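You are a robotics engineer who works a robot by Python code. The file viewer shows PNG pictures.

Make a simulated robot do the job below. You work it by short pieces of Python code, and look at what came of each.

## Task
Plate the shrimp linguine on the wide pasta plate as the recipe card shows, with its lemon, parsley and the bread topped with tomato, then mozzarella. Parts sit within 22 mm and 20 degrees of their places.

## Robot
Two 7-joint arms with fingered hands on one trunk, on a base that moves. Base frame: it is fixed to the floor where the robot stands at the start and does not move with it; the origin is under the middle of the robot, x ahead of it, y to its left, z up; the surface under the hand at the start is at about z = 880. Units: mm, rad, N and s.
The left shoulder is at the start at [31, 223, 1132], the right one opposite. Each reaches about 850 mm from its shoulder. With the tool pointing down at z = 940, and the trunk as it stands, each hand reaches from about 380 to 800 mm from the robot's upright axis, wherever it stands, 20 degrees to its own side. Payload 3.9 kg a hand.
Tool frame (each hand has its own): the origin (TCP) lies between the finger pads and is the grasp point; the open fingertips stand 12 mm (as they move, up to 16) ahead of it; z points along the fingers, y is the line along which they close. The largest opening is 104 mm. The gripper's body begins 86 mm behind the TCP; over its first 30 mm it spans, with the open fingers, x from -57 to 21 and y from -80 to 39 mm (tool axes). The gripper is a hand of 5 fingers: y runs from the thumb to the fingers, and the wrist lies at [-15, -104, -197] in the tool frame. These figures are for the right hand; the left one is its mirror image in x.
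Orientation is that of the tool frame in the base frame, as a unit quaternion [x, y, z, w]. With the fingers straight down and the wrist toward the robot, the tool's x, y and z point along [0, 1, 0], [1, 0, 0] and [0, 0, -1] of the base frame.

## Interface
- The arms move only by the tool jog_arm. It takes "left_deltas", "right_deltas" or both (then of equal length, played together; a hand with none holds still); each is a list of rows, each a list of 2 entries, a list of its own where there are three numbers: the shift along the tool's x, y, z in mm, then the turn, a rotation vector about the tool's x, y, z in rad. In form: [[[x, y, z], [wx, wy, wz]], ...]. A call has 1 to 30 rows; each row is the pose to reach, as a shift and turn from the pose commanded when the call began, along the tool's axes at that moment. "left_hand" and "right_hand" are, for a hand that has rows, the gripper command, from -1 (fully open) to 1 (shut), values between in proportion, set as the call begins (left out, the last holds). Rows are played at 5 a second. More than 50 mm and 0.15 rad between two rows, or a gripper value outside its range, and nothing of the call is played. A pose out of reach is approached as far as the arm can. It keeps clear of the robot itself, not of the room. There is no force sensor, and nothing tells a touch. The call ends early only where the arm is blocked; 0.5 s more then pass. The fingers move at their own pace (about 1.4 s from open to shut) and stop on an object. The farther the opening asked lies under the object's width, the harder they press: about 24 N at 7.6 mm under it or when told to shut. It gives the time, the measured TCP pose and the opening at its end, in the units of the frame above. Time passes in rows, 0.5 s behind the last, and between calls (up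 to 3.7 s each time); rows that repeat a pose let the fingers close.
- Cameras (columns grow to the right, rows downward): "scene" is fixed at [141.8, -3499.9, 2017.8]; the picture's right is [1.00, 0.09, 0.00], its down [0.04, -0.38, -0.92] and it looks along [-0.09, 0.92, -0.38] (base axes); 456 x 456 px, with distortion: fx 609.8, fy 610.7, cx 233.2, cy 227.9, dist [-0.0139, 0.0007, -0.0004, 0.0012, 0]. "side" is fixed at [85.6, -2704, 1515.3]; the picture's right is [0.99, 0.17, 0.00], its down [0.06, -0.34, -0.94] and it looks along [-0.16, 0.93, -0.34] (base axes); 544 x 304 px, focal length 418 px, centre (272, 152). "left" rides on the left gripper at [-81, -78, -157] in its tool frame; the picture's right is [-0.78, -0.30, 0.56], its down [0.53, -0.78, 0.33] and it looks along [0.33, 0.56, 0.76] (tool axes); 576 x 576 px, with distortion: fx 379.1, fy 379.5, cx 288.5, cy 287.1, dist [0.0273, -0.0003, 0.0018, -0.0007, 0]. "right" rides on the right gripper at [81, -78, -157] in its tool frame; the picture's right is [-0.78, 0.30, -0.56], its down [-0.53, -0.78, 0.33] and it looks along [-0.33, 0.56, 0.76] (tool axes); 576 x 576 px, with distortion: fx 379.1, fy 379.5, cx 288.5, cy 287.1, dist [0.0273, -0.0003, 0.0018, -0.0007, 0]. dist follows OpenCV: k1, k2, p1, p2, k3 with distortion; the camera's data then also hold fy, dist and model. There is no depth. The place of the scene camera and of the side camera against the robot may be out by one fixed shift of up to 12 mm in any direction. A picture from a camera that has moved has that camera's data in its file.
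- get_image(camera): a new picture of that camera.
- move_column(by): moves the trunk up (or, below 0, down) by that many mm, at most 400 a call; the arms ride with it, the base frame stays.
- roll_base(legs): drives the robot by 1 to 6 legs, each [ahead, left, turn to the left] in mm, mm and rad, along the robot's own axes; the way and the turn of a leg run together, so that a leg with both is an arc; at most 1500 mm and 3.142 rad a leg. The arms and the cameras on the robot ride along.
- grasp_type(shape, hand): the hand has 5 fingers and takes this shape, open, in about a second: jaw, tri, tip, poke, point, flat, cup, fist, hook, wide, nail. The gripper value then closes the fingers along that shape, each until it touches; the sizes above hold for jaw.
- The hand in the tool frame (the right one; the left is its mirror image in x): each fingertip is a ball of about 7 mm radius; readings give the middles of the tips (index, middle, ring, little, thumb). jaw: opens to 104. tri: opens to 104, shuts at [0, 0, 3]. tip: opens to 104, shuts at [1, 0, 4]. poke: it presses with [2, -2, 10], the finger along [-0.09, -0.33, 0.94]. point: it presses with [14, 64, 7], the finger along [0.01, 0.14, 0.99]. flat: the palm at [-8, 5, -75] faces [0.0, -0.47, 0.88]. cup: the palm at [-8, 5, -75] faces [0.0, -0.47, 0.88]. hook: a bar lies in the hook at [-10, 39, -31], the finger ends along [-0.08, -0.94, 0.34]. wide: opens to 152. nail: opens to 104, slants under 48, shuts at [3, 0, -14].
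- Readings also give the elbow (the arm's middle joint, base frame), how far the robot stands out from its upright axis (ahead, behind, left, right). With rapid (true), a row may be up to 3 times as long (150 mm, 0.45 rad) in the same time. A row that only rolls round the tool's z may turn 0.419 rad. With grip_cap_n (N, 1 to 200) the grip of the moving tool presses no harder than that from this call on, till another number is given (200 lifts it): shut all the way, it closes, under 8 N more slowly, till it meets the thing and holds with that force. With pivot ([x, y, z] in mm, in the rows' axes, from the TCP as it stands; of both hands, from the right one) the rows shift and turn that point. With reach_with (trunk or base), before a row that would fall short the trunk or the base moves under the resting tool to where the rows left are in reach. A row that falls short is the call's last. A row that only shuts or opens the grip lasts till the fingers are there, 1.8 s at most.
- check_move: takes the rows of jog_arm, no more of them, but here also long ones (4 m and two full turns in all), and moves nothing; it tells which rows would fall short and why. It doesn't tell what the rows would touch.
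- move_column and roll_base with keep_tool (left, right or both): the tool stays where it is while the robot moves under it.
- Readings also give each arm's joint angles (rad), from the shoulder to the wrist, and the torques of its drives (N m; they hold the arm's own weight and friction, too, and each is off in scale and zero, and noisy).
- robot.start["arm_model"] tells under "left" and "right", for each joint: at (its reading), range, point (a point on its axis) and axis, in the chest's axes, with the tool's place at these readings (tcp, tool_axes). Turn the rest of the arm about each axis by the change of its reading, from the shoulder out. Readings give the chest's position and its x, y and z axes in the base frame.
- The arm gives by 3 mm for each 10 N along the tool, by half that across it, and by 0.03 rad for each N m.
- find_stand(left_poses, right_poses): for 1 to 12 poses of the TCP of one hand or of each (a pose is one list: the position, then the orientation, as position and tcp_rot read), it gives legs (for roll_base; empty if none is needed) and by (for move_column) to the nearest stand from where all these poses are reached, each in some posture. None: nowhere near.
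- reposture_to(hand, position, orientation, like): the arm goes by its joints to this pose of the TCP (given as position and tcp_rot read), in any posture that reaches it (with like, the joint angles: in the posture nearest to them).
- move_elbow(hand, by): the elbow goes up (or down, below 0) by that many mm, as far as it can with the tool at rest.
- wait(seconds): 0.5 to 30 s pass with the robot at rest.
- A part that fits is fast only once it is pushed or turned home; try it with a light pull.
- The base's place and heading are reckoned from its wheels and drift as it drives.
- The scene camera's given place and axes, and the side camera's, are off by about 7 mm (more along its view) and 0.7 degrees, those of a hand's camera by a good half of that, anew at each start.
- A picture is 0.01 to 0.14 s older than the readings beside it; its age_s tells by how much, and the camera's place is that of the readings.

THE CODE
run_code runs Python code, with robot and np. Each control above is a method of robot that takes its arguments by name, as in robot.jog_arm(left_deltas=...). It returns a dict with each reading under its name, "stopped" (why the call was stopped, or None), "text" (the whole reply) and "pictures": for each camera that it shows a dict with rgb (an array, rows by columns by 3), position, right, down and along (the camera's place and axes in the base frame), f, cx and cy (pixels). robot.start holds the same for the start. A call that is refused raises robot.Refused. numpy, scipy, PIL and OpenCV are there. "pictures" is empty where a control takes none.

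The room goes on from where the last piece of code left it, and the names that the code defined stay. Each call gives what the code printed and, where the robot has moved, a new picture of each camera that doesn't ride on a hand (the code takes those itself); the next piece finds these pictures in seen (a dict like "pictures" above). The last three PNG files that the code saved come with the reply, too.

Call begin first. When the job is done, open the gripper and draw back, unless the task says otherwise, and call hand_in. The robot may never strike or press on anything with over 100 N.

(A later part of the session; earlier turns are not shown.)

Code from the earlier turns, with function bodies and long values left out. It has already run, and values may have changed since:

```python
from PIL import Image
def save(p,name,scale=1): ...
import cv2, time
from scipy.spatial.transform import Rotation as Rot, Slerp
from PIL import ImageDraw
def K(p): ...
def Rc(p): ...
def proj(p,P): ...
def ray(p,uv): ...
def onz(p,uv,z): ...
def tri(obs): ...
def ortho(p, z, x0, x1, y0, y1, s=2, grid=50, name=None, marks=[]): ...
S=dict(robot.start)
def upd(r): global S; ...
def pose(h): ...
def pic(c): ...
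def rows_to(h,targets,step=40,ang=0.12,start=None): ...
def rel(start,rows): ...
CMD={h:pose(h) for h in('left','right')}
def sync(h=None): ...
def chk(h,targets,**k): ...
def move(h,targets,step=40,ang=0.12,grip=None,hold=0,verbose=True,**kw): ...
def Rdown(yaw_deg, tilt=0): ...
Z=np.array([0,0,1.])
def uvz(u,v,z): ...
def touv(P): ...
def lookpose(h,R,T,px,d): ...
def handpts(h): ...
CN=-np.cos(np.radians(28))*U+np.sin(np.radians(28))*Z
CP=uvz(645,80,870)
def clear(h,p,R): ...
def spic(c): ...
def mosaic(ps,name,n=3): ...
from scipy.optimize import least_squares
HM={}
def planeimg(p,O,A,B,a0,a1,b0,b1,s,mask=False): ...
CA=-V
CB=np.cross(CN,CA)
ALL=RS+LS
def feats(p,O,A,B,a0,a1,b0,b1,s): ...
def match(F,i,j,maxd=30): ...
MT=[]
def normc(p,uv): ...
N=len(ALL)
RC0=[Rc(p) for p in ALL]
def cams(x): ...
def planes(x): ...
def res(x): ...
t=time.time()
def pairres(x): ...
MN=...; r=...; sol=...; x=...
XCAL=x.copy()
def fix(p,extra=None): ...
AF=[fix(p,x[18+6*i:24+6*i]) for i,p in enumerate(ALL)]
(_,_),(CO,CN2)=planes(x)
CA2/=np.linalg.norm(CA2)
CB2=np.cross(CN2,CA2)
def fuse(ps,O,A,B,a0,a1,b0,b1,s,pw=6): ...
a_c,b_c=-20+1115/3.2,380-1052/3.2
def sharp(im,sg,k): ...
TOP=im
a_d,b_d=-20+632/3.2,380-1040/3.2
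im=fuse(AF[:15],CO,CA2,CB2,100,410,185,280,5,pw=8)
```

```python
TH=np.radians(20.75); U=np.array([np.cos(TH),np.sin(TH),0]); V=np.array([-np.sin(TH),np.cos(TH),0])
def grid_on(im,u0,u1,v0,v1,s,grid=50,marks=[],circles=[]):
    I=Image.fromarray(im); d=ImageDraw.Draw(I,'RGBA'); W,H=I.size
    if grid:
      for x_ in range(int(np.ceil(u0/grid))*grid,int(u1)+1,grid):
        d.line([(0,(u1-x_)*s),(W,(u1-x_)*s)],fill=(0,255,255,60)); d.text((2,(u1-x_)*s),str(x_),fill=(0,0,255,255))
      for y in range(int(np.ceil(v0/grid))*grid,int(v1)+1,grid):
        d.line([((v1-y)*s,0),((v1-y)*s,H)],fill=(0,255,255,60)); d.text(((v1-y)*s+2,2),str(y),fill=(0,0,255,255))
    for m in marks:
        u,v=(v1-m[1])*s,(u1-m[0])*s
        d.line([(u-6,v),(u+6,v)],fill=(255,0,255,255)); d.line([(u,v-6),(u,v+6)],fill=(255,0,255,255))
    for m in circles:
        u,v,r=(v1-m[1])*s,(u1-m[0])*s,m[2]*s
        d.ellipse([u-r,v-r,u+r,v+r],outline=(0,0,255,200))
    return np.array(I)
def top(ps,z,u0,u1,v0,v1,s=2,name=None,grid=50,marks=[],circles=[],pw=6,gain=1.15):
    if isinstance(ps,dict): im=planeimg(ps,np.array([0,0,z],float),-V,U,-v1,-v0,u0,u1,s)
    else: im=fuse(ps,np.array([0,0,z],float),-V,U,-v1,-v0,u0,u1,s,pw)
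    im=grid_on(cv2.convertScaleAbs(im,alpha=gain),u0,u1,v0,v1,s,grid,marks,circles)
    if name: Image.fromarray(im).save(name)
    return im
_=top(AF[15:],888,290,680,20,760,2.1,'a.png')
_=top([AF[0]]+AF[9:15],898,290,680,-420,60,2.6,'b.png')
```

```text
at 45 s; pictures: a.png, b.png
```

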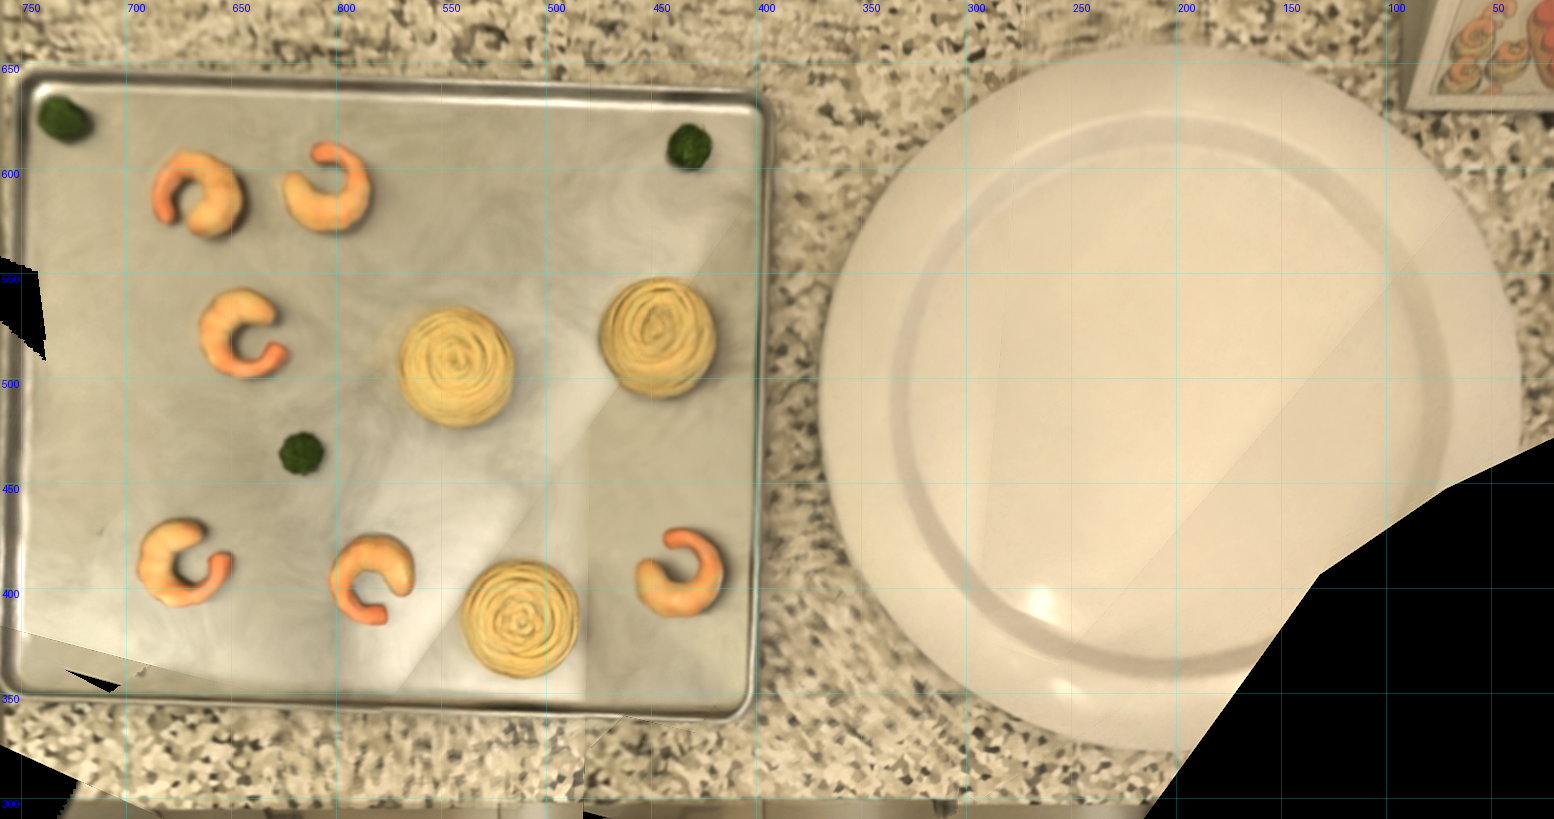

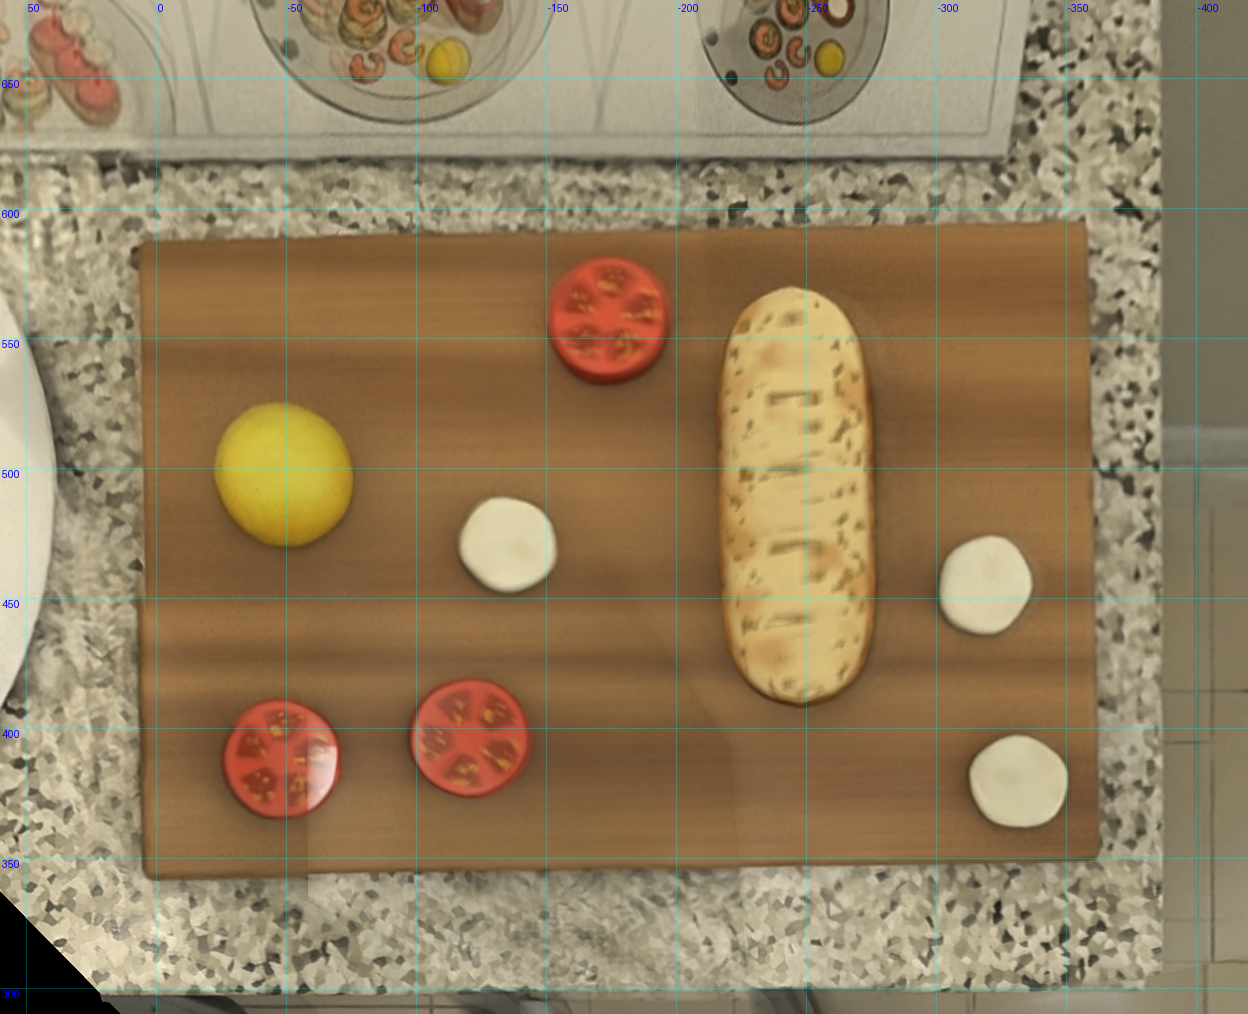

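```python
def grip(h,g,n=1,**kw):
    r=upd(robot.jog_arm(**{h+'_deltas':[[[0,0,0],[0,0,0]]]*n,h+'_hand':float(g)},**kw)); return r
ims=[]
for sh in ['tri','tip','nail']:
    r=upd(robot.grasp_type(shape=sh,hand='right'))
    for g in [-1,-0.3,0,0.3,0.6,1]:
        r=grip('right',g)
        print(sh,g,r['right_grip_width'],r['right_fingertips'])
        if g in(0,0.6): ims.append(pic('right'))
mosaic(ims,'a.png',2)
print(r['text'])
```

```text
tri -1 102.1 [[7.8, 57.9, 3.1], [-9.5, 59.0, 3.6], [-24.9, -6.1, -55.6], [-35.9, -7.9, -62.1], [-0.2, -60.0, 1.9]]
tri -0.3 65.3 [[9.5, 38.7, 4.3], [-8.0, 41.5, 4.0], [-24.9, -6.1, -55.6], [-35.9, -8.1, -62.4], [-0.5, -40.4, 2.8]]
tri 0 51.1 [[9.9, 33.0, 4.9], [-9.2, 32.8, 3.4], [-24.9, -6.1, -55.6], [-35.9, -8.1, -62.4], [0.3, -32.2, 2.7]]
tri 0.3 37.7 [[8.8, 24.6, 4.5], [-8.0, 24.8, 3.3], [-24.6, -7.5, -56.1], [-35.9, -8.1, -62.4], [-0.4, -25.5, 2.8]]
tri 0.6 18.5 [[9.1, 16.0, 4.0], [-9.3, 15.7, 4.2], [-24.7, -6.6, -54.5], [-35.9, -8.1, -62.4], [0.3, -16.3, 2.6]]
tri 1 0.0 [[8.1, 0.4, 3.5], [-8.8, 2.8, 3.6], [-25.0, -7.3, -57.4], [-37.2, -8.2, -63.8], [-0.6, -4.9, 2.5]]
tip -1 99.2 [[0.8, 57.6, 1.2], [-9.1, -4.1, -46.5], [-25.0, -7.3, -56.0], [-37.3, -9.3, -62.2], [-1.2, -59.0, 2.3]]
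tip -0.3 68.8 [[-0.1, 39.8, 4.9], [-9.1, -3.2, -47.9], [-24.6, -6.2, -54.5], [-36.0, -7.5, -61.8], [1.5, -39.6, 3.3]]
tip 0 49.6 [[-0.9, 33.1, 4.3], [-8.6, -3.9, -46.5], [-24.6, -6.2, -54.5], [-37.2, -7.8, -62.3], [-0.6, -32.7, 3.1]]
tip 0.3 32.6 [[-0.3, 24.4, 4.2], [-8.4, -3.7, -47.4], [-24.6, -6.2, -54.5], [-37.2, -7.8, -62.3], [-0.3, -24.6, 3.4]]
tip 0.6 17.0 [[0.1, 16.8, 4.1], [-8.3, -3.8, -46.6], [-25.2, -7.3, -56.2], [-37.2, -7.8, -62.3], [-0.2, -17.7, 3.2]]
tip 1 0.0 [[1.8, 3.2, 3.7], [-8.5, -3.7, -51.5], [-25.7, -7.1, -59.2], [-36.2, -7.7, -64.7], [-1.5, -4.0, 2.0]]
nail -1 97.8 [[-0.4, 57.6, 2.8], [-9.4, -4.1, -46.5], [-23.5, -7.3, -55.7], [-35.5, -8.6, -61.3], [-0.2, -59.5, 2.5]]
nail -0.3 70.3 [[0.0, 36.4, 3.0], [-9.0, -2.9, -48.3], [-23.5, -7.3, -55.7], [-35.8, -8.3, -63.5], [0.0, -37.9, 1.4]]
nail 0 52.2 [[0.8, 33.3, -11.1], [-9.1, -4.5, -47.3], [-25.1, -7.3, -55.4], [-36.7, -7.6, -61.9], [1.0, -33.0, -12.5]]
nail 0.3 36.4 [[2.2, 25.3, -14.0], [-9.1, -4.5, -47.3], [-25.1, -7.3, -55.4], [-35.6, -8.4, -62.7], [1.4, -25.6, -15.0]]
nail 0.6 20.4 [[2.8, 16.2, -13.8], [-9.1, -4.5, -47.3], [-24.7, -6.7, -54.9], [-35.6, -8.4, -62.7], [3.5, -17.7, -15.8]]
nail 1 0.0 [[4.2, 3.6, -13.3], [-9.1, -4.5, -47.3], [-24.7, -6.7, -54.9], [-35.6, -8.4, -62.7], [2.2, -6.8, -15.4]]
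time: 69.0
left_position: [300.9, 419.0, 1131.8]
left_tcp_rot: [0.571, 0.817, -0.071, -0.049]
left_grip_width: 103.9
left_shape: jaw
left_fingertips: [[-5.9, 58.3, 2.8], [10.5, 58.9, 4.0], [27.9, 60.3, -0.1], [43.4, 57.1, -18.6], [0.3, -58.4, 1.7]]
left_joint angles: [0.703, 2.049, -0.131, 2.11, 1.869, -1.461, 0.761]
left_joint torques: [2.89, 9.44, 5.44, -3.36, -0.48, 0.45, -0.04]
left_elbow: [-41.9, 514.8, 1262.4]
right_position: [420.7, -100.4, 1152.0]
right_tcp_rot: [0.643, 0.766, 0.0, 0.001]
right_grip_width: 0.0
right_shape: nail
right_fingertips: [[4.2, 3.6, -13.3], [-9.1, -4.5, -47.3], [-24.7, -6.7, -54.9], [-35.6, -8.4, -62.7], [2.2, -6.8, -15.4]]
right_joint angles: [2.26, 0.707, -1.545, 2.011, -1.555, 1.487, -1.977]
right_joint torques: [11.56, -1.79, 6.05, -3.54, -0.76, -0.25, -0.01]
right_elbow: [243.5, -420.0, 1286.9]
right joints allow a turn about the tool's z of: [2.443, -0.873]
trunk travel left (down, up): [-250.0, 141.0]
robot x, y, heading: [-1.4, 0.1, 0.0]
stands out: [469.0, 394.0, 594.0, 482.0]
chest position: [-9.0, 1.0, 1135.1]
chest axes: [[0.9974, -0.0001, -0.0723], [0.0, 1.0, -0.0011], [0.0723, 0.0011, 0.9974]]
at 69 s; pictures: scene, side, a.png
```

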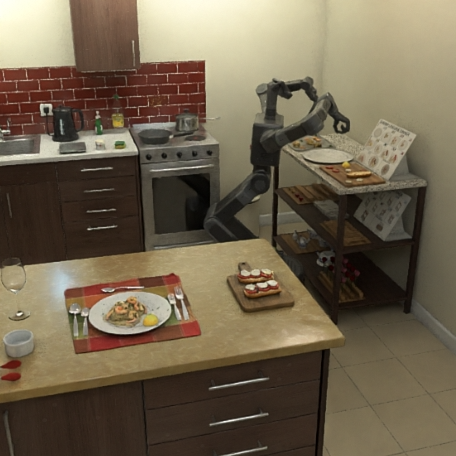

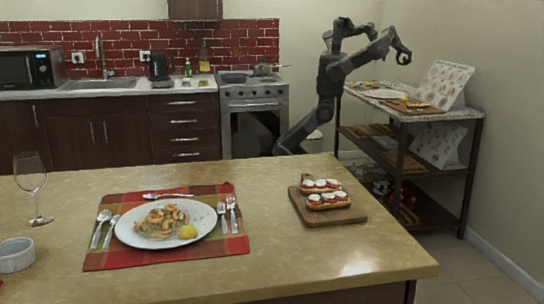

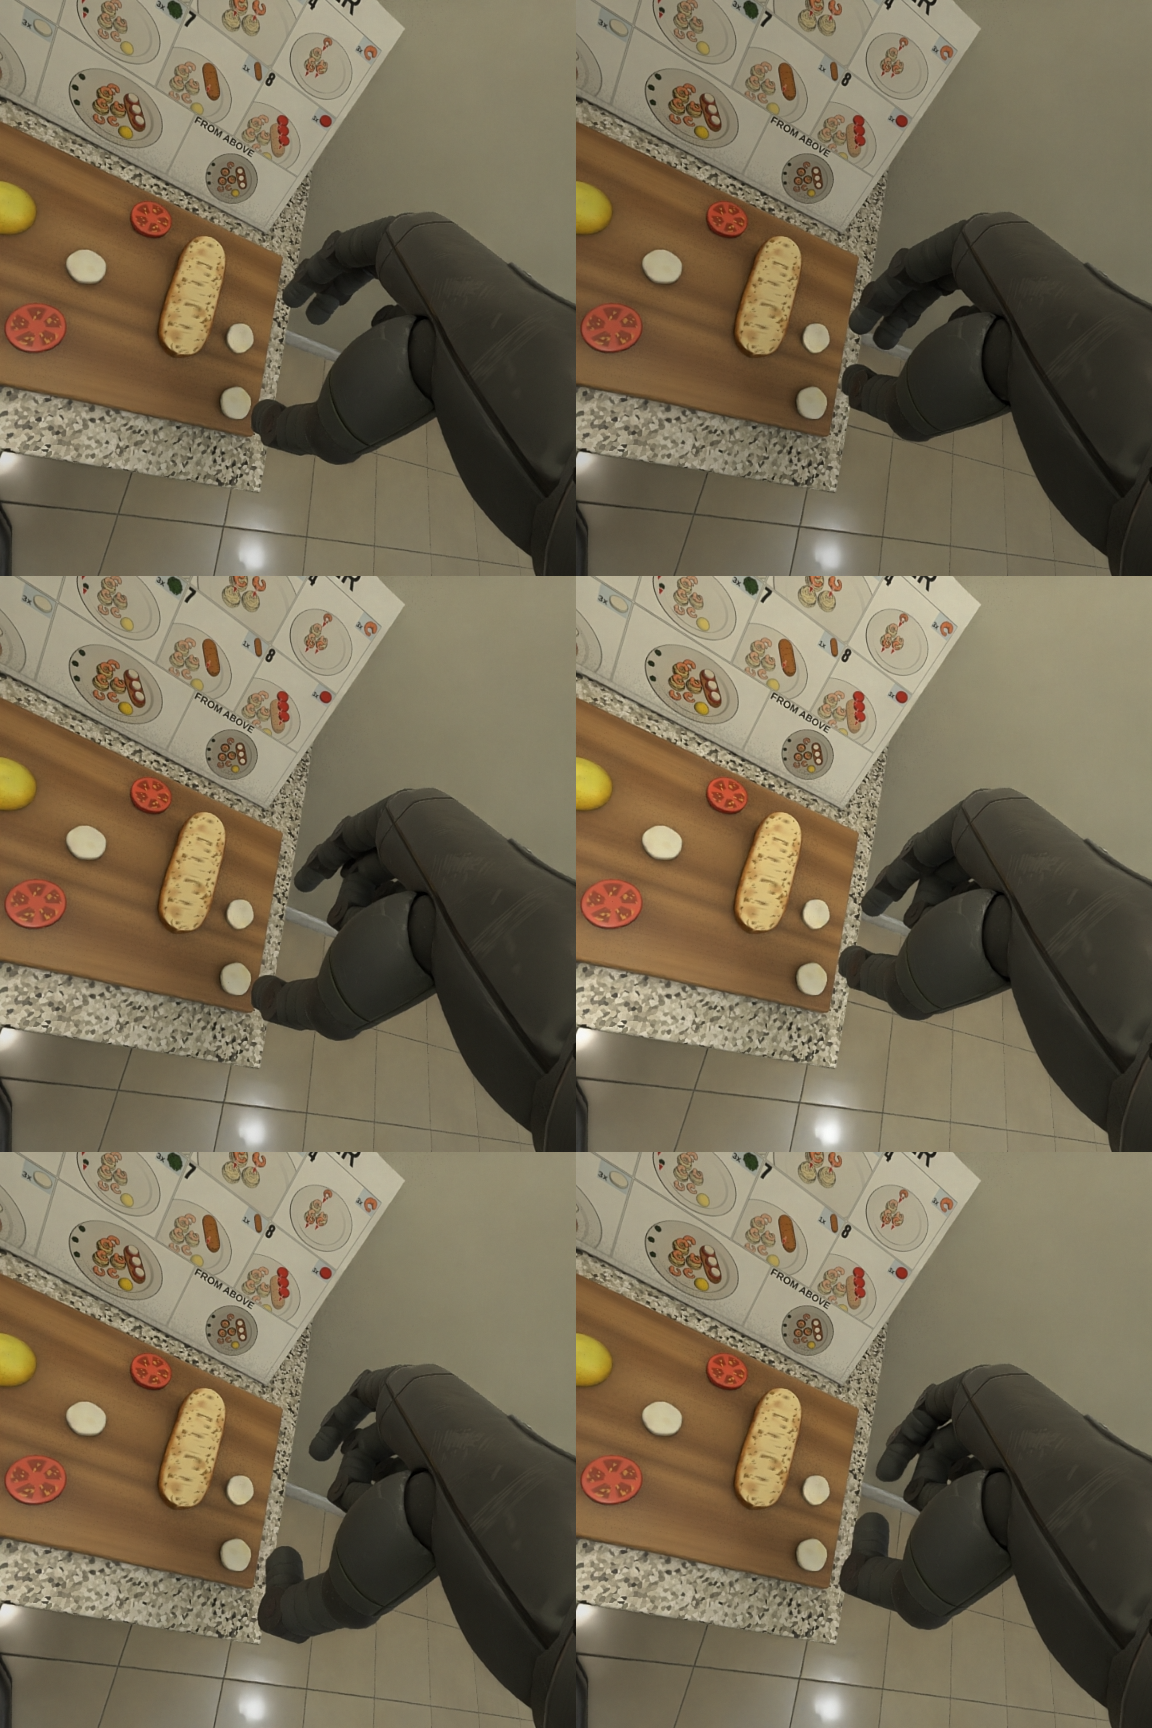

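```python
def sweep(ps,u,v,r,zs,s=2):
    out=[]
    for z in zs:
        P=[]
        for p in ps:
            im,mk,uv=planeimg(p,np.array([0,0,z],float),-V,U,-v-r,-v+r,u-r,u+r,s,True)
            if mk.min()<200: continue
            g=im.astype(float); g=g-cv2.GaussianBlur(g,(0,0),3*s); g=cv2.GaussianBlur(g,(0,0),0.5*s); g=g.ravel(); P.append(g/np.linalg.norm(g))
        if len(P)<2: out.append((-1,0)); continue
        P=np.array(P); C=P@P.T; n=len(P); out.append(((C.sum()-n)/(n*n-n),n))
    out=np.array(out); i=out[:,0].argmax(); return float(zs[i]),round(out[i,0],2),int(out[i,1])
zs=np.arange(875,930,0.5)
for nm,u,v,r in [('nest1',520,447,10),('nest2',506,543,10),('nest3',386,512,10),('nest3 side',386,530,6),('nest3 side2',386,535,4),('sh6',408,436,24),('sh5',405,583,24),('sh3',521,645,24),('pars',464,617,14),('pars',610,432,14),('tray',450,510,25),('table',690,400,25)]:
    print(nm,sweep(AF[15:],u,v,r,zs))
for nm,u,v,r in [('tom1',388,-48,14),('tom2',396,-121,14),('tom3',558,-174,14),('bread',490,-245,18),('bread',440,-245,15),('bread',540,-245,15),('moz',471,-135,24),('moz',455,-319,24),('lemon',497,-48,32),('board',440,-180,20),('board corner',350,-360,15),('boardcorner',585,5,15),('table',320,-200,15)]:
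    print(nm,sweep(AF[:15],u,v,r,zs))
# plate rim
def radial_edges(p,c,z,r0,r1,n=120,sign=None):
    pts=[]
    g=cv2.GaussianBlur(p['rgb'].astype(np.float32).mean(2),(0,0),0.7)
    for a in np.linspace(0,2*np.pi,n,endpoint=False):
        rr=np.arange(r0,r1,0.25); P=uvz(c[0],c[1],z)+rr[:,None]*(np.cos(a)*U+np.sin(a)*V)
        uv=proj(p,P).astype(np.float32)
        if uv.min()<3 or uv.max()>572 or HM[p['cam']][uv[:,1].astype(int),uv[:,0].astype(int)].max()>0: continue
        val=cv2.remap(g,uv[:,:1],uv[:,1:],cv2.INTER_LINEAR)[:,0]
        pts.append((uv,val))
    return pts
obs=[]
for p in AF:
    for uv,val in radial_edges(p,(491,202),898,152,180,180):
        d=np.abs(val-np.convolve(val,np.ones(1),'same')); base=np.polyval(np.polyfit(np.arange(24),val[:24],0),np.arange(len(val)))
        gr=np.abs(np.gradient(val)); idx=np.where(gr>1.6)[0]
        if len(idx) and idx[0]>5:
            i=idx[0]
            while i+1<len(gr) and gr[i+1]>gr[i]: i+=1
            obs.append((p,uv[i]))
print(len(obs))
DO=np.array([ray(p,uv)[0] for p,uv in obs]); OO=np.array([p['position'] for p,uv in obs])
def rr_(q):
    P=OO+DO*((q[2]-OO[:,2])/DO[:,2])[:,None]; W=touv(P); return np.hypot(W[:,0]-q[0],W[:,1]-q[1])-q[3]
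s_=least_squares(rr_,[491,202,898,165],loss='cauchy',f_scale=0.7); print(s_.x,np.median(abs(rr_(s_.x))))
```

```text
nest1 (908.5, np.float64(0.86), 3)
nest2 (908.5, np.float64(0.84), 7)
nest3 (908.5, np.float64(0.75), 3)
nest3 side (908.5, np.float64(0.58), 4)
nest3 side2 (905.5, np.float64(0.4), 4)
sh6 (887.5, np.float64(0.78), 3)
sh5 (886.5, np.float64(0.63), 3)
sh3 (886.0, np.float64(0.79), 3)
pars (886.0, np.float64(0.86), 3)
pars (887.0, np.float64(0.77), 4)
tray (882.5, np.float64(0.57), 4)
table (878.5, np.float64(0.96), 4)
tom1 (904.5, np.float64(0.97), 2)
tom2 (904.5, np.float64(0.95), 4)
tom3 (904.5, np.float64(0.97), 9)
bread (917.0, np.float64(0.96), 7)
bread (917.5, np.float64(0.97), 5)
bread (917.0, np.float64(0.96), 10)
moz (903.0, np.float64(0.94), 5)
moz (903.5, np.float64(0.91), 4)
lemon (905.0, np.float64(0.64), 4)
board (894.5, np.float64(0.76), 4)
board corner (885.5, np.float64(0.87), 2)
boardcorner (879.0, np.float64(0.73), 4)
table (879.5, np.float64(0.97), 2)
663
[488.74889265 204.82136797 894.59245948 165.2855741 ] 0.43861392947104605
at 69 s; pictures: none, as the robot has not moved
```

```python
PC=np.array([488.7,204.8]); PR=165.3
# card circle
g=TOP.astype(np.float32).mean(2); pts=[]
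for a in np.linspace(0,2*np.pi,180,endpoint=False):
    rr=np.arange(455,505,0.5); xs=(563+rr*np.cos(a)).astype(np.float32); ys=(562+rr*np.sin(a)).astype(np.float32)
    val=cv2.remap(g,xs[:,None],ys[:,None],cv2.INTER_LINEAR)[:,0]; i=val.argmin(); pts.append((xs[i],ys[i]))
pts=np.array(pts,np.float32); el=cv2.fitEllipse(pts); print(el)
cc=np.array(el[0]); crad=np.mean(el[1])/2; mmpp=PR/crad
SS=3
def cardtop(X,Y,r=30):
    xs,ys=np.meshgrid(X+(np.arange(2*r*SS)+.5)/SS-r,Y+r-(np.arange(2*r*SS)+.5)/SS)
    return cv2.remap(TOP,(cc[0]+xs/mmpp).astype(np.float32),(cc[1]-ys/mmpp).astype(np.float32),cv2.INTER_CUBIC)
def orange(im):
    f=im.astype(float); return (f[...,0]-f[...,1])/(f.sum(2)+30)
SH={'s1':(588,666),'s2':(591,604),'s3':(521,645),'s4':(412,673),'s5':(405,583),'s6':(408,436)}
def shmask(im):
    f=im.astype(float); return np.clip(((f[...,0]-f[...,2])/(f.sum(2)+30)-0.13)/0.06,0,1).astype(np.float32)
pat={k:top(AF[15:],888,u-30,u+30,v-30,v+30,SS,grid=0,gain=1) for k,(u,v) in SH.items()}
row1=np.hstack(list(pat.values())); row2=np.hstack([np.repeat((shmask(i)*255).astype(np.uint8)[...,None],3,2) for i in pat.values()])
TG={'A':(-60,22.3),'B':(0,0.7),'C':(-48,-39.4),'D':(-51.8,77.9),'E':(8.6,-58.3),'F':(-31.2,-90.6)}
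cp={k:cardtop(*v) for k,v in TG.items()}
row3=cv2.convertScaleAbs(np.hstack(list(cp.values())),alpha=1.6); row4=np.hstack([np.repeat((np.clip(orange(i)/0.16,0,1)*255).astype(np.uint8)[...,None],3,2) for i in cp.values()])
Image.fromarray(np.vstack([row1,row2,row3,row4])).resize((1620,1080)).save('a.png')
```

```text
((563.6630249023438, 560.5564575195312), (948.276611328125, 950.8202514648438), 173.52679443359375)
at 69 s; pictures: a.png
```

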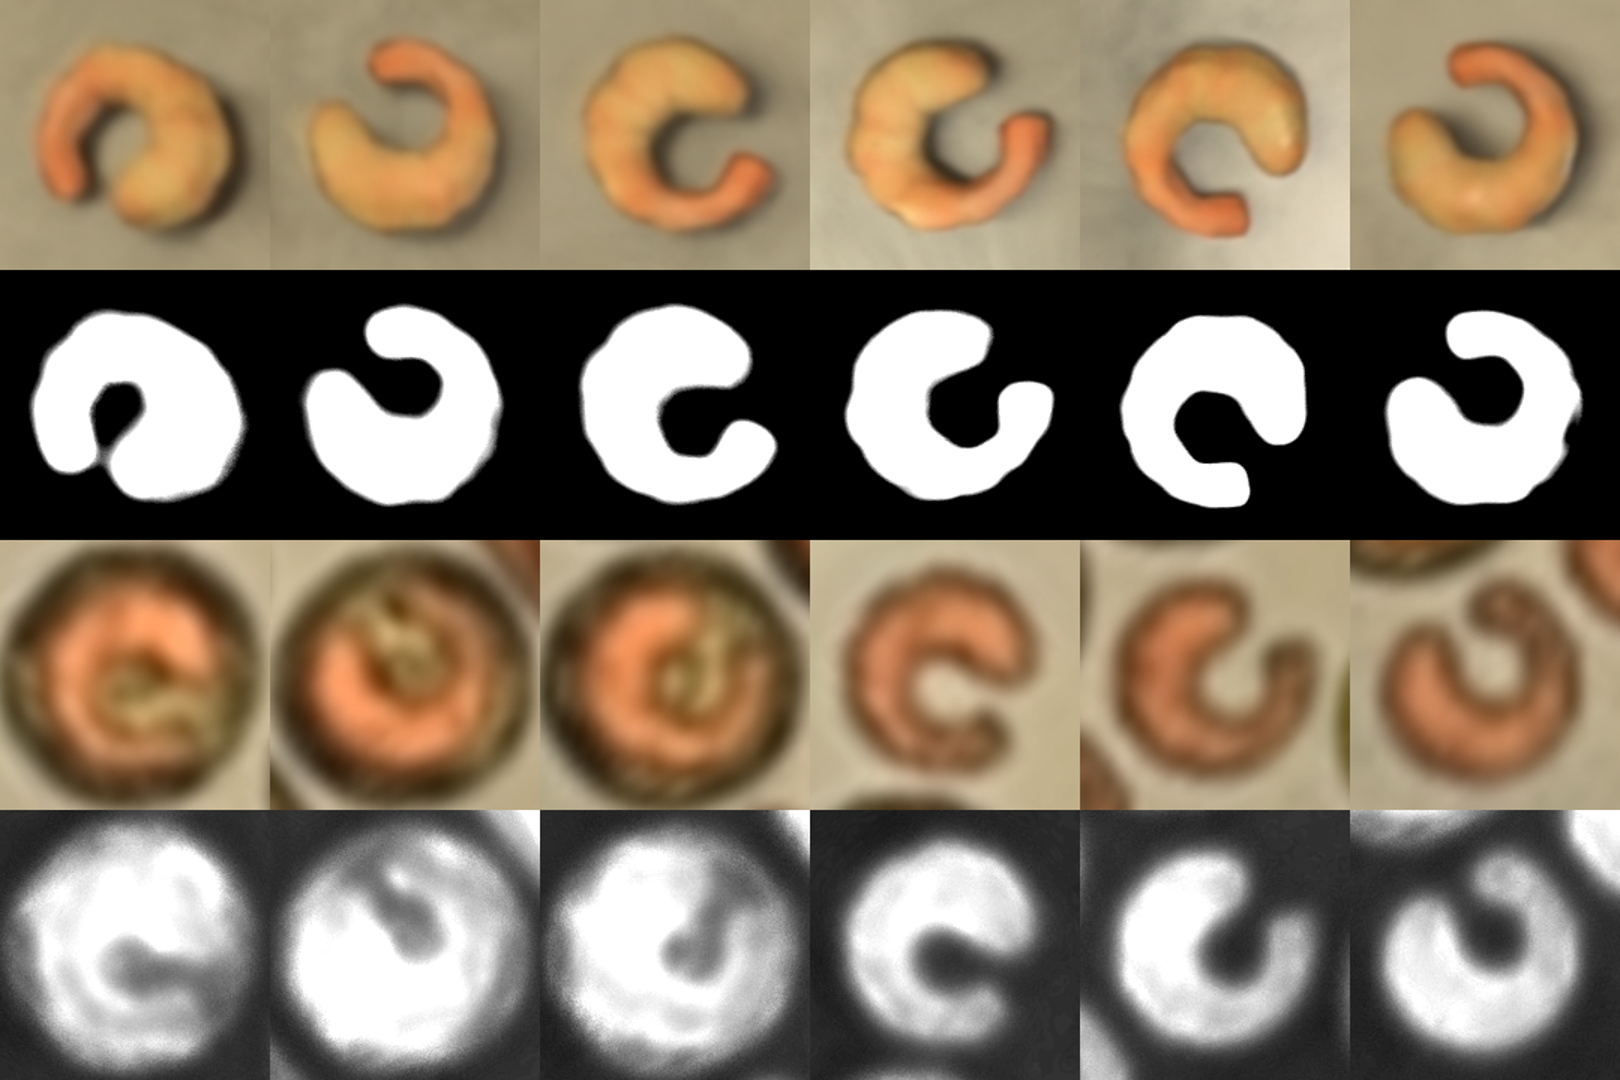

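```python
def warpT(T,ang,dx,dy,sc=1):
    c=(T.shape[1]/2-.5,T.shape[0]/2-.5); M=cv2.getRotationMatrix2D(c,ang,sc); M[0,2]+=dx*SS; M[1,2]-=dy*SS
    return cv2.warpAffine(T,M,(T.shape[1],T.shape[0]),flags=cv2.INTER_LINEAR)
def fitT(T,I,W=None,a0=None,rng=180):
    best=None
    from scipy.optimize import minimize
    W=np.ones_like(I) if W is None else W
    def cost(q):
        A=warpT(T,*q); a=(A-np.average(A,weights=W)); b=I-np.average(I,weights=W)
        return -(W*a*b).sum()/np.sqrt((W*a*a).sum()*(W*b*b).sum())
    c0=0 if a0 is None else a0
    angs=np.arange(c0-rng,c0+rng,10); cs=[cost((a,0,0)) for a in angs]
    for i in np.argsort(cs)[:2]:
        q0=np.array([angs[i],0,0.]); r=minimize(cost,q0,method='Nelder-Mead',options=dict(initial_simplex=np.vstack([q0,q0+np.diag([8,2,2])]),xatol=0.1,fatol=1e-4))
        if best is None or r.fun<best.fun: best=r
    return best.x,-best.fun
def mainblob(m):
    n,lab,st,ce=cv2.connectedComponentsWithStats((m>0.5).astype(np.uint8)); i=1+st[1:,4].argmax()
    return m*cv2.dilate((lab==i).astype(np.uint8),np.ones((5,5),np.uint8))
cm={k:mainblob(np.clip((orange(cp[k])-0.06)/0.05,0,1).astype(np.float32)) for k in 'DEF'}
# template: gap to +X
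T0=warpT(cm['D'],28,0,0)
ms={k:mainblob(shmask(v)) for k,v in pat.items()}
for k in 'DEF': print(k,fitT(T0,cm[k]))
for k in ms: print(k,fitT(T0,ms[k]),[round(fitT(cm[j],ms[k])[1],3) for j in 'DEF'])
yy,xx=np.mgrid[:180,:180]; Wd=((np.hypot(xx-89.5,yy-89.5)/SS)<21).astype(np.float32)
for k in 'ABC':
    f=cp[k].astype(np.float32); I=(f[...,0]-f[...,1]).astype(np.float32)
    print(k,fitT(cv2.GaussianBlur(cv2.erode(T0,np.ones((9,9),np.uint8)),(0,0),5),I,Wd), fitT(cv2.GaussianBlur(T0,(0,0),4),orange(cp[k]).astype(np.float32),Wd))
for nm,px in dict(A=(388,497),B=(563,560),C=(423,677),lem=(747,756),p1=(143,486),p2=(149,671),p3=(234,837),t1=(612,341),t2=(700,444),t3=(788,548)).items():
    print(nm,((np.array(px)-cc)*mmpp*[1,-1]).round(1))
```

```text
D (array([-2.79522761e+01, -9.22538626e-03, -2.34173958e-03]), np.float64(0.9997038245201111))
E (array([40.14243874, -0.08658134, -0.65814977]), np.float64(0.9855931997299194))
F (array([111.69463288,  -0.68618178,  -1.3363833 ]), np.float64(0.9851912260055542))
s1 (array([-116.9684782 ,   -0.49571683,   -1.87353546]), np.float64(0.9267557859420776)) [np.float64(0.926), np.float64(0.894), np.float64(0.91)]
s2 (array([133.57615897,  -0.75740266,   0.17663691]), np.float64(0.9699192047119141)) [np.float64(0.97), np.float64(0.973), np.float64(0.973)]
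s3 (array([ 5.45189085,  1.44096123, -0.40923975]), np.float64(0.9629546403884888)) [np.float64(0.963), np.float64(0.965), np.float64(0.975)]
s4 (array([34.08307592,  0.70582837,  0.28736441]), np.float64(0.9420408606529236)) [np.float64(0.942), np.float64(0.956), np.float64(0.961)]
s5 (array([-47.42058965,   0.66539853,  -1.79035024]), np.float64(0.9429007172584534)) [np.float64(0.943), np.float64(0.948), np.float64(0.963)]
s6 (array([133.50521866,  -0.9108605 ,  -0.38333593]), np.float64(0.9620454907417297)) [np.float64(0.962), np.float64(0.961), np.float64(0.973)]
A (array([-32.44578672,   0.4908975 ,  -0.87779555]), np.float64(0.9138222336769104)) (array([-32.5383    ,  -0.06828302,  -1.04282635]), np.float64(0.8388819098472595))
B (array([104.52225231,  -0.73499799,  -0.14576942]), np.float64(0.8964715003967285)) (array([110.59550934,  -0.70028476,   0.18041164]), np.float64(0.8173846006393433))
C (array([36.85028356,  0.4049568 , -0.51814505]), np.float64(0.911241888999939)) (array([38.64090739,  0.07836471, -0.23854454]), np.float64(0.8683168888092041))
A [-61.2  22.1]
B [-0.2  0.2]
C [-49.  -40.5]
lem [ 63.8 -68. ]
p1 [-146.5   26. ]
p2 [-144.4  -38.5]
p3 [-114.8  -96.2]
t1 [16.8 76.4]
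t2 [47.5 40.6]
t3 [78.1  4.4]
at 69 s; pictures: none, as the robot has not moved
```

```python
def RD(psi,tilt=0): return Rdown(psi+np.degrees(TH),tilt)
def plate(X,Y): return np.array([PC[0]+Y,PC[1]-X])
def yawscan(h,u,v,z,psis):
    out=[]
    for ps in psis:
        p0,R0_=CMD[h]; ps0=np.degrees(np.arctan2(R0_[1,1],R0_[0,1])-TH)
        tg=[(uvz(u,v,1000),RD(ps0)),(uvz(u,v,1000),RD((ps0+ps)/2)),(uvz(u,v,1000),RD(ps)),(uvz(u,v,z),RD(ps))]
        t=chk(h,tg).split('\n')[0]
        out.append((ps,'ok' if 'every row is in' in t else ('alt' if 'another posture' in t else 'NO')))
    return ' '.join(f'{a}:{b}' for a,b in out)
ps=range(-120,151,30)
for nm,u,v in [('plateB',489,205),('plateD',566,257),('plateF',398,236),('pars',450,350),('s1',588,666),('s4',412,673),('s6',408,436),('p far',622,730)]:
    print('L',nm,yawscan('left',u,v,895,ps))
for nm,u,v in [('bread',529,157),('t1',565,188),('lemon',421,141),('bread0',490,-245),('lemon0',497,-48),('moz',380,-331)]:
    print('R',nm,yawscan('right',u,v,905,ps))
```

```text
L plateB -120:ok -90:ok -60:ok -30:ok 0:ok 30:ok 60:ok 90:ok 120:alt 150:alt
L plateD -120:ok -90:ok -60:ok -30:ok 0:ok 30:ok 60:ok 90:ok 120:ok 150:ok
L plateF -120:alt -90:alt -60:alt -30:alt 0:NO 30:NO 60:NO 90:alt 120:alt 150:alt
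L pars -120:ok -90:ok -60:ok -30:ok 0:ok 30:ok 60:ok 90:ok 120:ok 150:ok
L s1 -120:NO -90:NO -60:NO -30:NO 0:ok 30:ok 60:ok 90:ok 120:NO 150:NO
L s4 -120:NO -90:NO -60:ok -30:ok 0:ok 30:ok 60:ok 90:ok 120:ok 150:ok
L s6 -120:ok -90:ok -60:ok -30:ok 0:ok 30:ok 60:ok 90:ok 120:ok 150:ok
L p far -120:NO -90:NO -60:NO -30:NO 0:NO 30:NO 60:NO 90:NO 120:NO 150:NO
R bread -120:NO -90:NO -60:NO -30:NO 0:NO 30:NO 60:NO 90:NO 120:NO 150:NO
R t1 -120:NO -90:NO -60:NO -30:NO 0:NO 30:NO 60:NO 90:NO 120:NO 150:NO
R lemon -120:NO -90:NO -60:NO -30:NO 0:NO 30:alt 60:alt 90:alt 120:NO 150:NO
R bread0 -120:ok -90:ok -60:ok -30:ok 0:ok 30:ok 60:alt 90:alt 120:alt 150:NO
R lemon0 -120:NO -90:NO -60:ok -30:ok 0:ok 30:ok 60:alt 90:alt 120:alt 150:NO
R moz -120:ok -90:ok -60:ok -30:ok 0:ok 30:alt 60:alt 90:alt 120:alt 150:alt
at 69 s; pictures: scene, side
```

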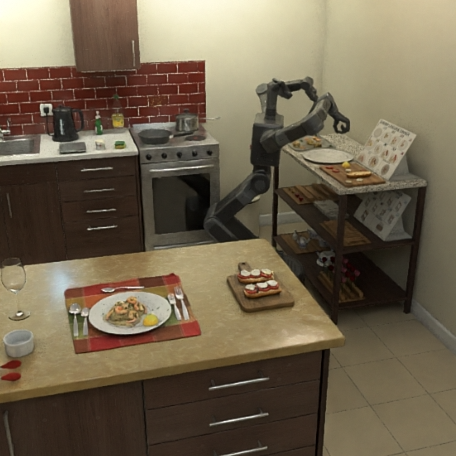

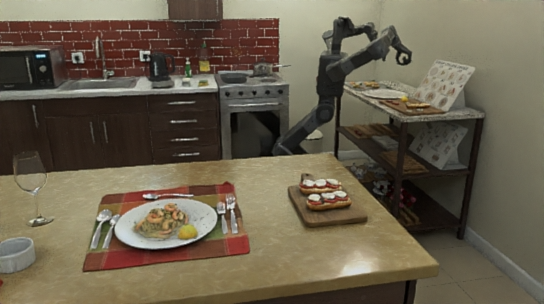

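```python
_sp=spic
def spic(c,w=0.6):
    if w: upd(robot.wait(seconds=w))
    return fix(pic(c))
upd(robot.grasp_type(shape='tri',hand='right'))
for h,p,R in [('right',(380,-200,1130),Rdown(-10,35)),('left',(230,480,1130),Rdown(40,35))]:
    print(chk(h,[(p,R)]))
sc=seen['scene']
print('stove top front',onz(sc,[(141,153),(218,144)],900),'floor/wall',onz(sc,[(285,217),(412,307),(456,345)],0),'bin',onz(sc,[(255,200)],400))
print('counter',onz(sc,[(0,165),(138,152)],900), 'island',onz(sc,[(265,240),(343,338)],900))
Image.fromarray(sc['rgb']).crop((130,130,330,300)).resize((1200,1020),Image.LANCZOS).save('a.png')
Image.fromarray(seen['side']['rgb']).crop((210,60,410,200)).resize((1200,840),Image.LANCZOS).save('b.png')
```

```text
every row is in reach
right fingertips at the last pose, as now bent (base frame): [[425.0, -200.0, 1095.0], [422.0, -217.0, 1094.0], [402.0, -230.0, 1180.0], [403.0, -241.0, 1186.0], [334.0, -192.0, 1161.0]]
every row is in reach
left fingertips at the last pose, as now bent (base frame): [[269.0, 504.0, 1096.0], [258.0, 517.0, 1095.0], [250.0, 532.0, 1098.0], [247.0, 549.0, 1115.0], [192.0, 447.0, 1164.0]]
stove top front [[-858.47342053  458.5601232   900.        ]
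 [-363.13697428  744.47654809  900.        ]] floor/wall [[ 132.15901234 1653.98155117    0.        ]
 [ 989.47453055  107.26664443    0.        ]
 [1169.97071702 -325.99126943    0.        ]] bin [[-104.0857477   973.41157463  400.        ]]
counter [[-1694.20036634    97.43047794   900.        ]
 [ -884.91033463   481.72083141   900.        ]] island [[   49.58923166  -941.18515617   900.        ]
 [  345.43811416 -1732.99591184   900.        ]]
at 70 s; pictures: scene, side, a.png, b.png
```

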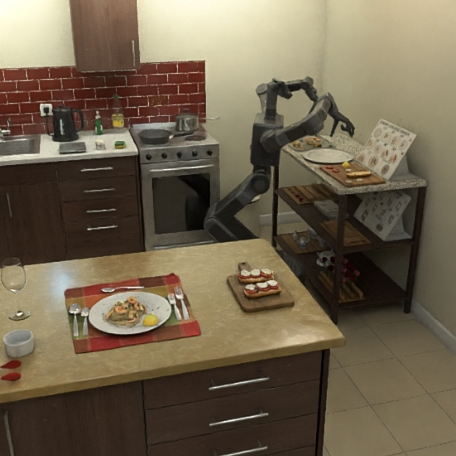

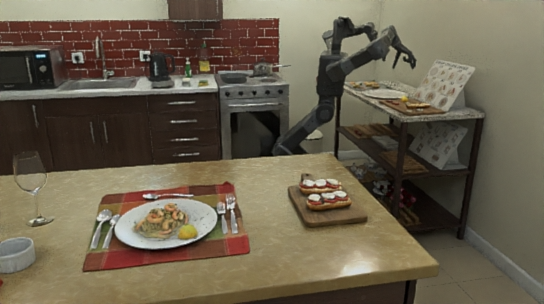

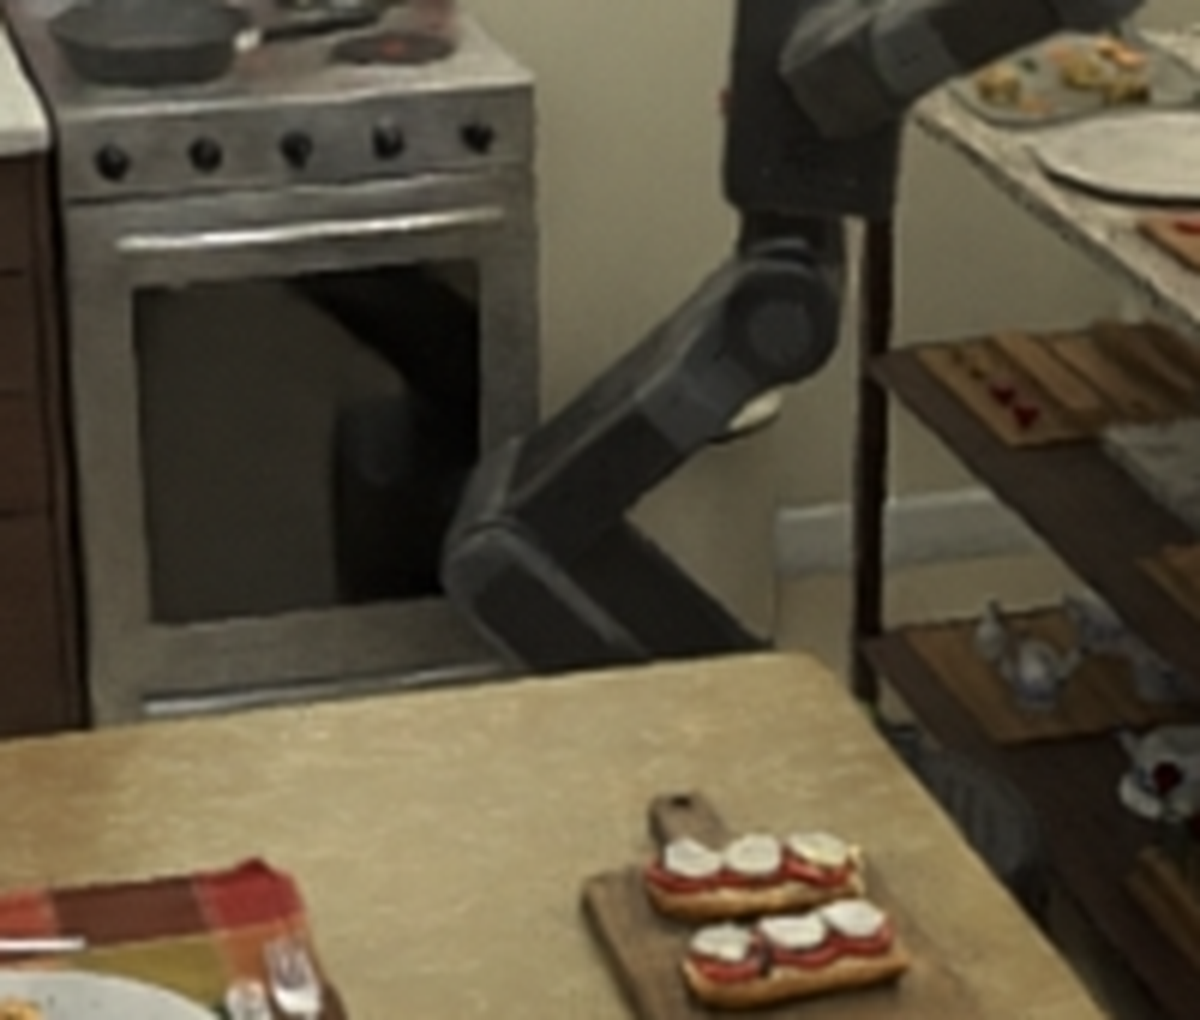

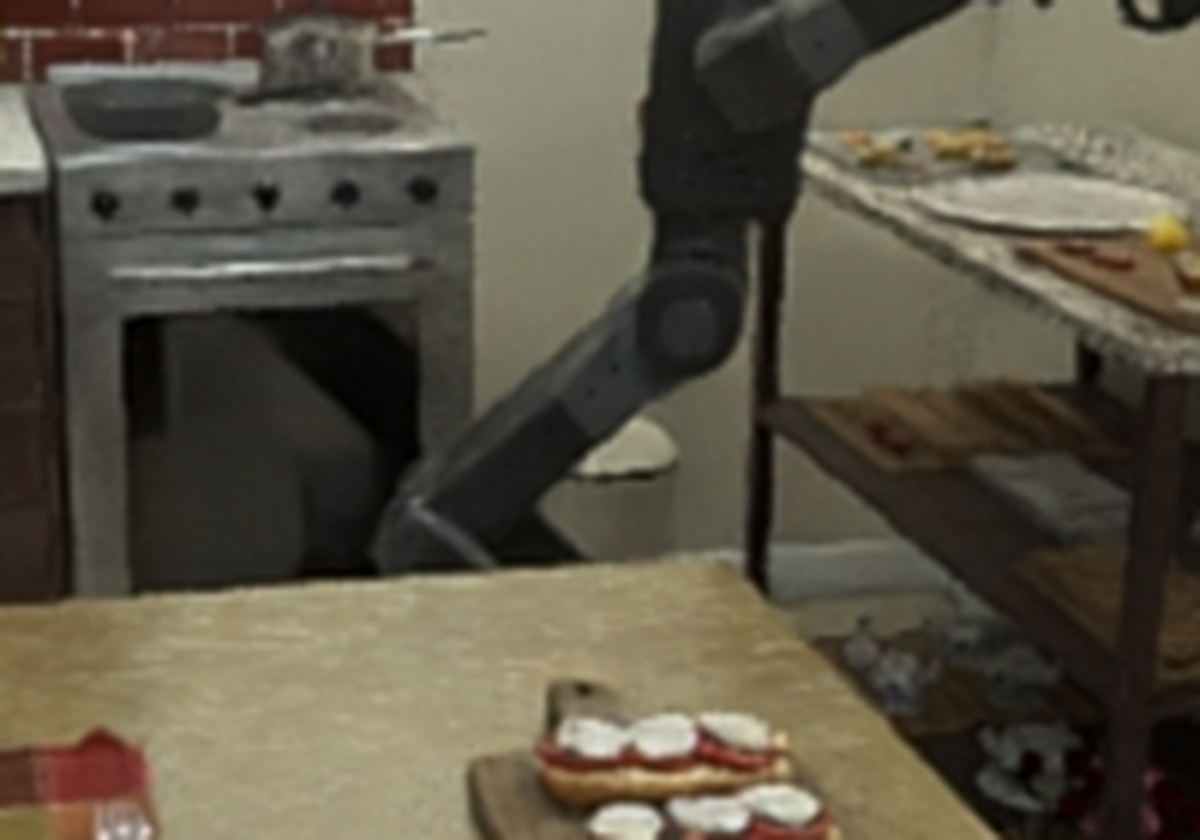

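```python
move('right',[(np.array((330,-200,1130.)),Rdown(-5,35))])
move('left',[(np.array((200,480,1130.)),Rdown(40,35))])
a=spic('right');b=spic('left',0)
mosaic([b,a],'a.png',2)
_=top([a,b],200,-400,500,-600,800,0.9,'b.png',grid=100,gain=1.8)
print(S['stands out'])
```

```text
right at [ 329.9 -201.8 1131.4] err [-0.1 -1.8  1.4] 0.002 w 97.7 q [2.253, 0.901, -1.595, 1.925, -1.079, 1.84, -1.965] t 72.0
left at [ 199.3  479.5 1132.1] err [-0.7 -0.5  2.1] 0.005 w 103.9 q [0.82, 2.206, -0.449, 1.883, 2.115, -1.747, 0.7] t 74.0
[417.0, 395.0, 571.0, 532.0]
at 75 s; pictures: scene, side, a.png, b.png
```

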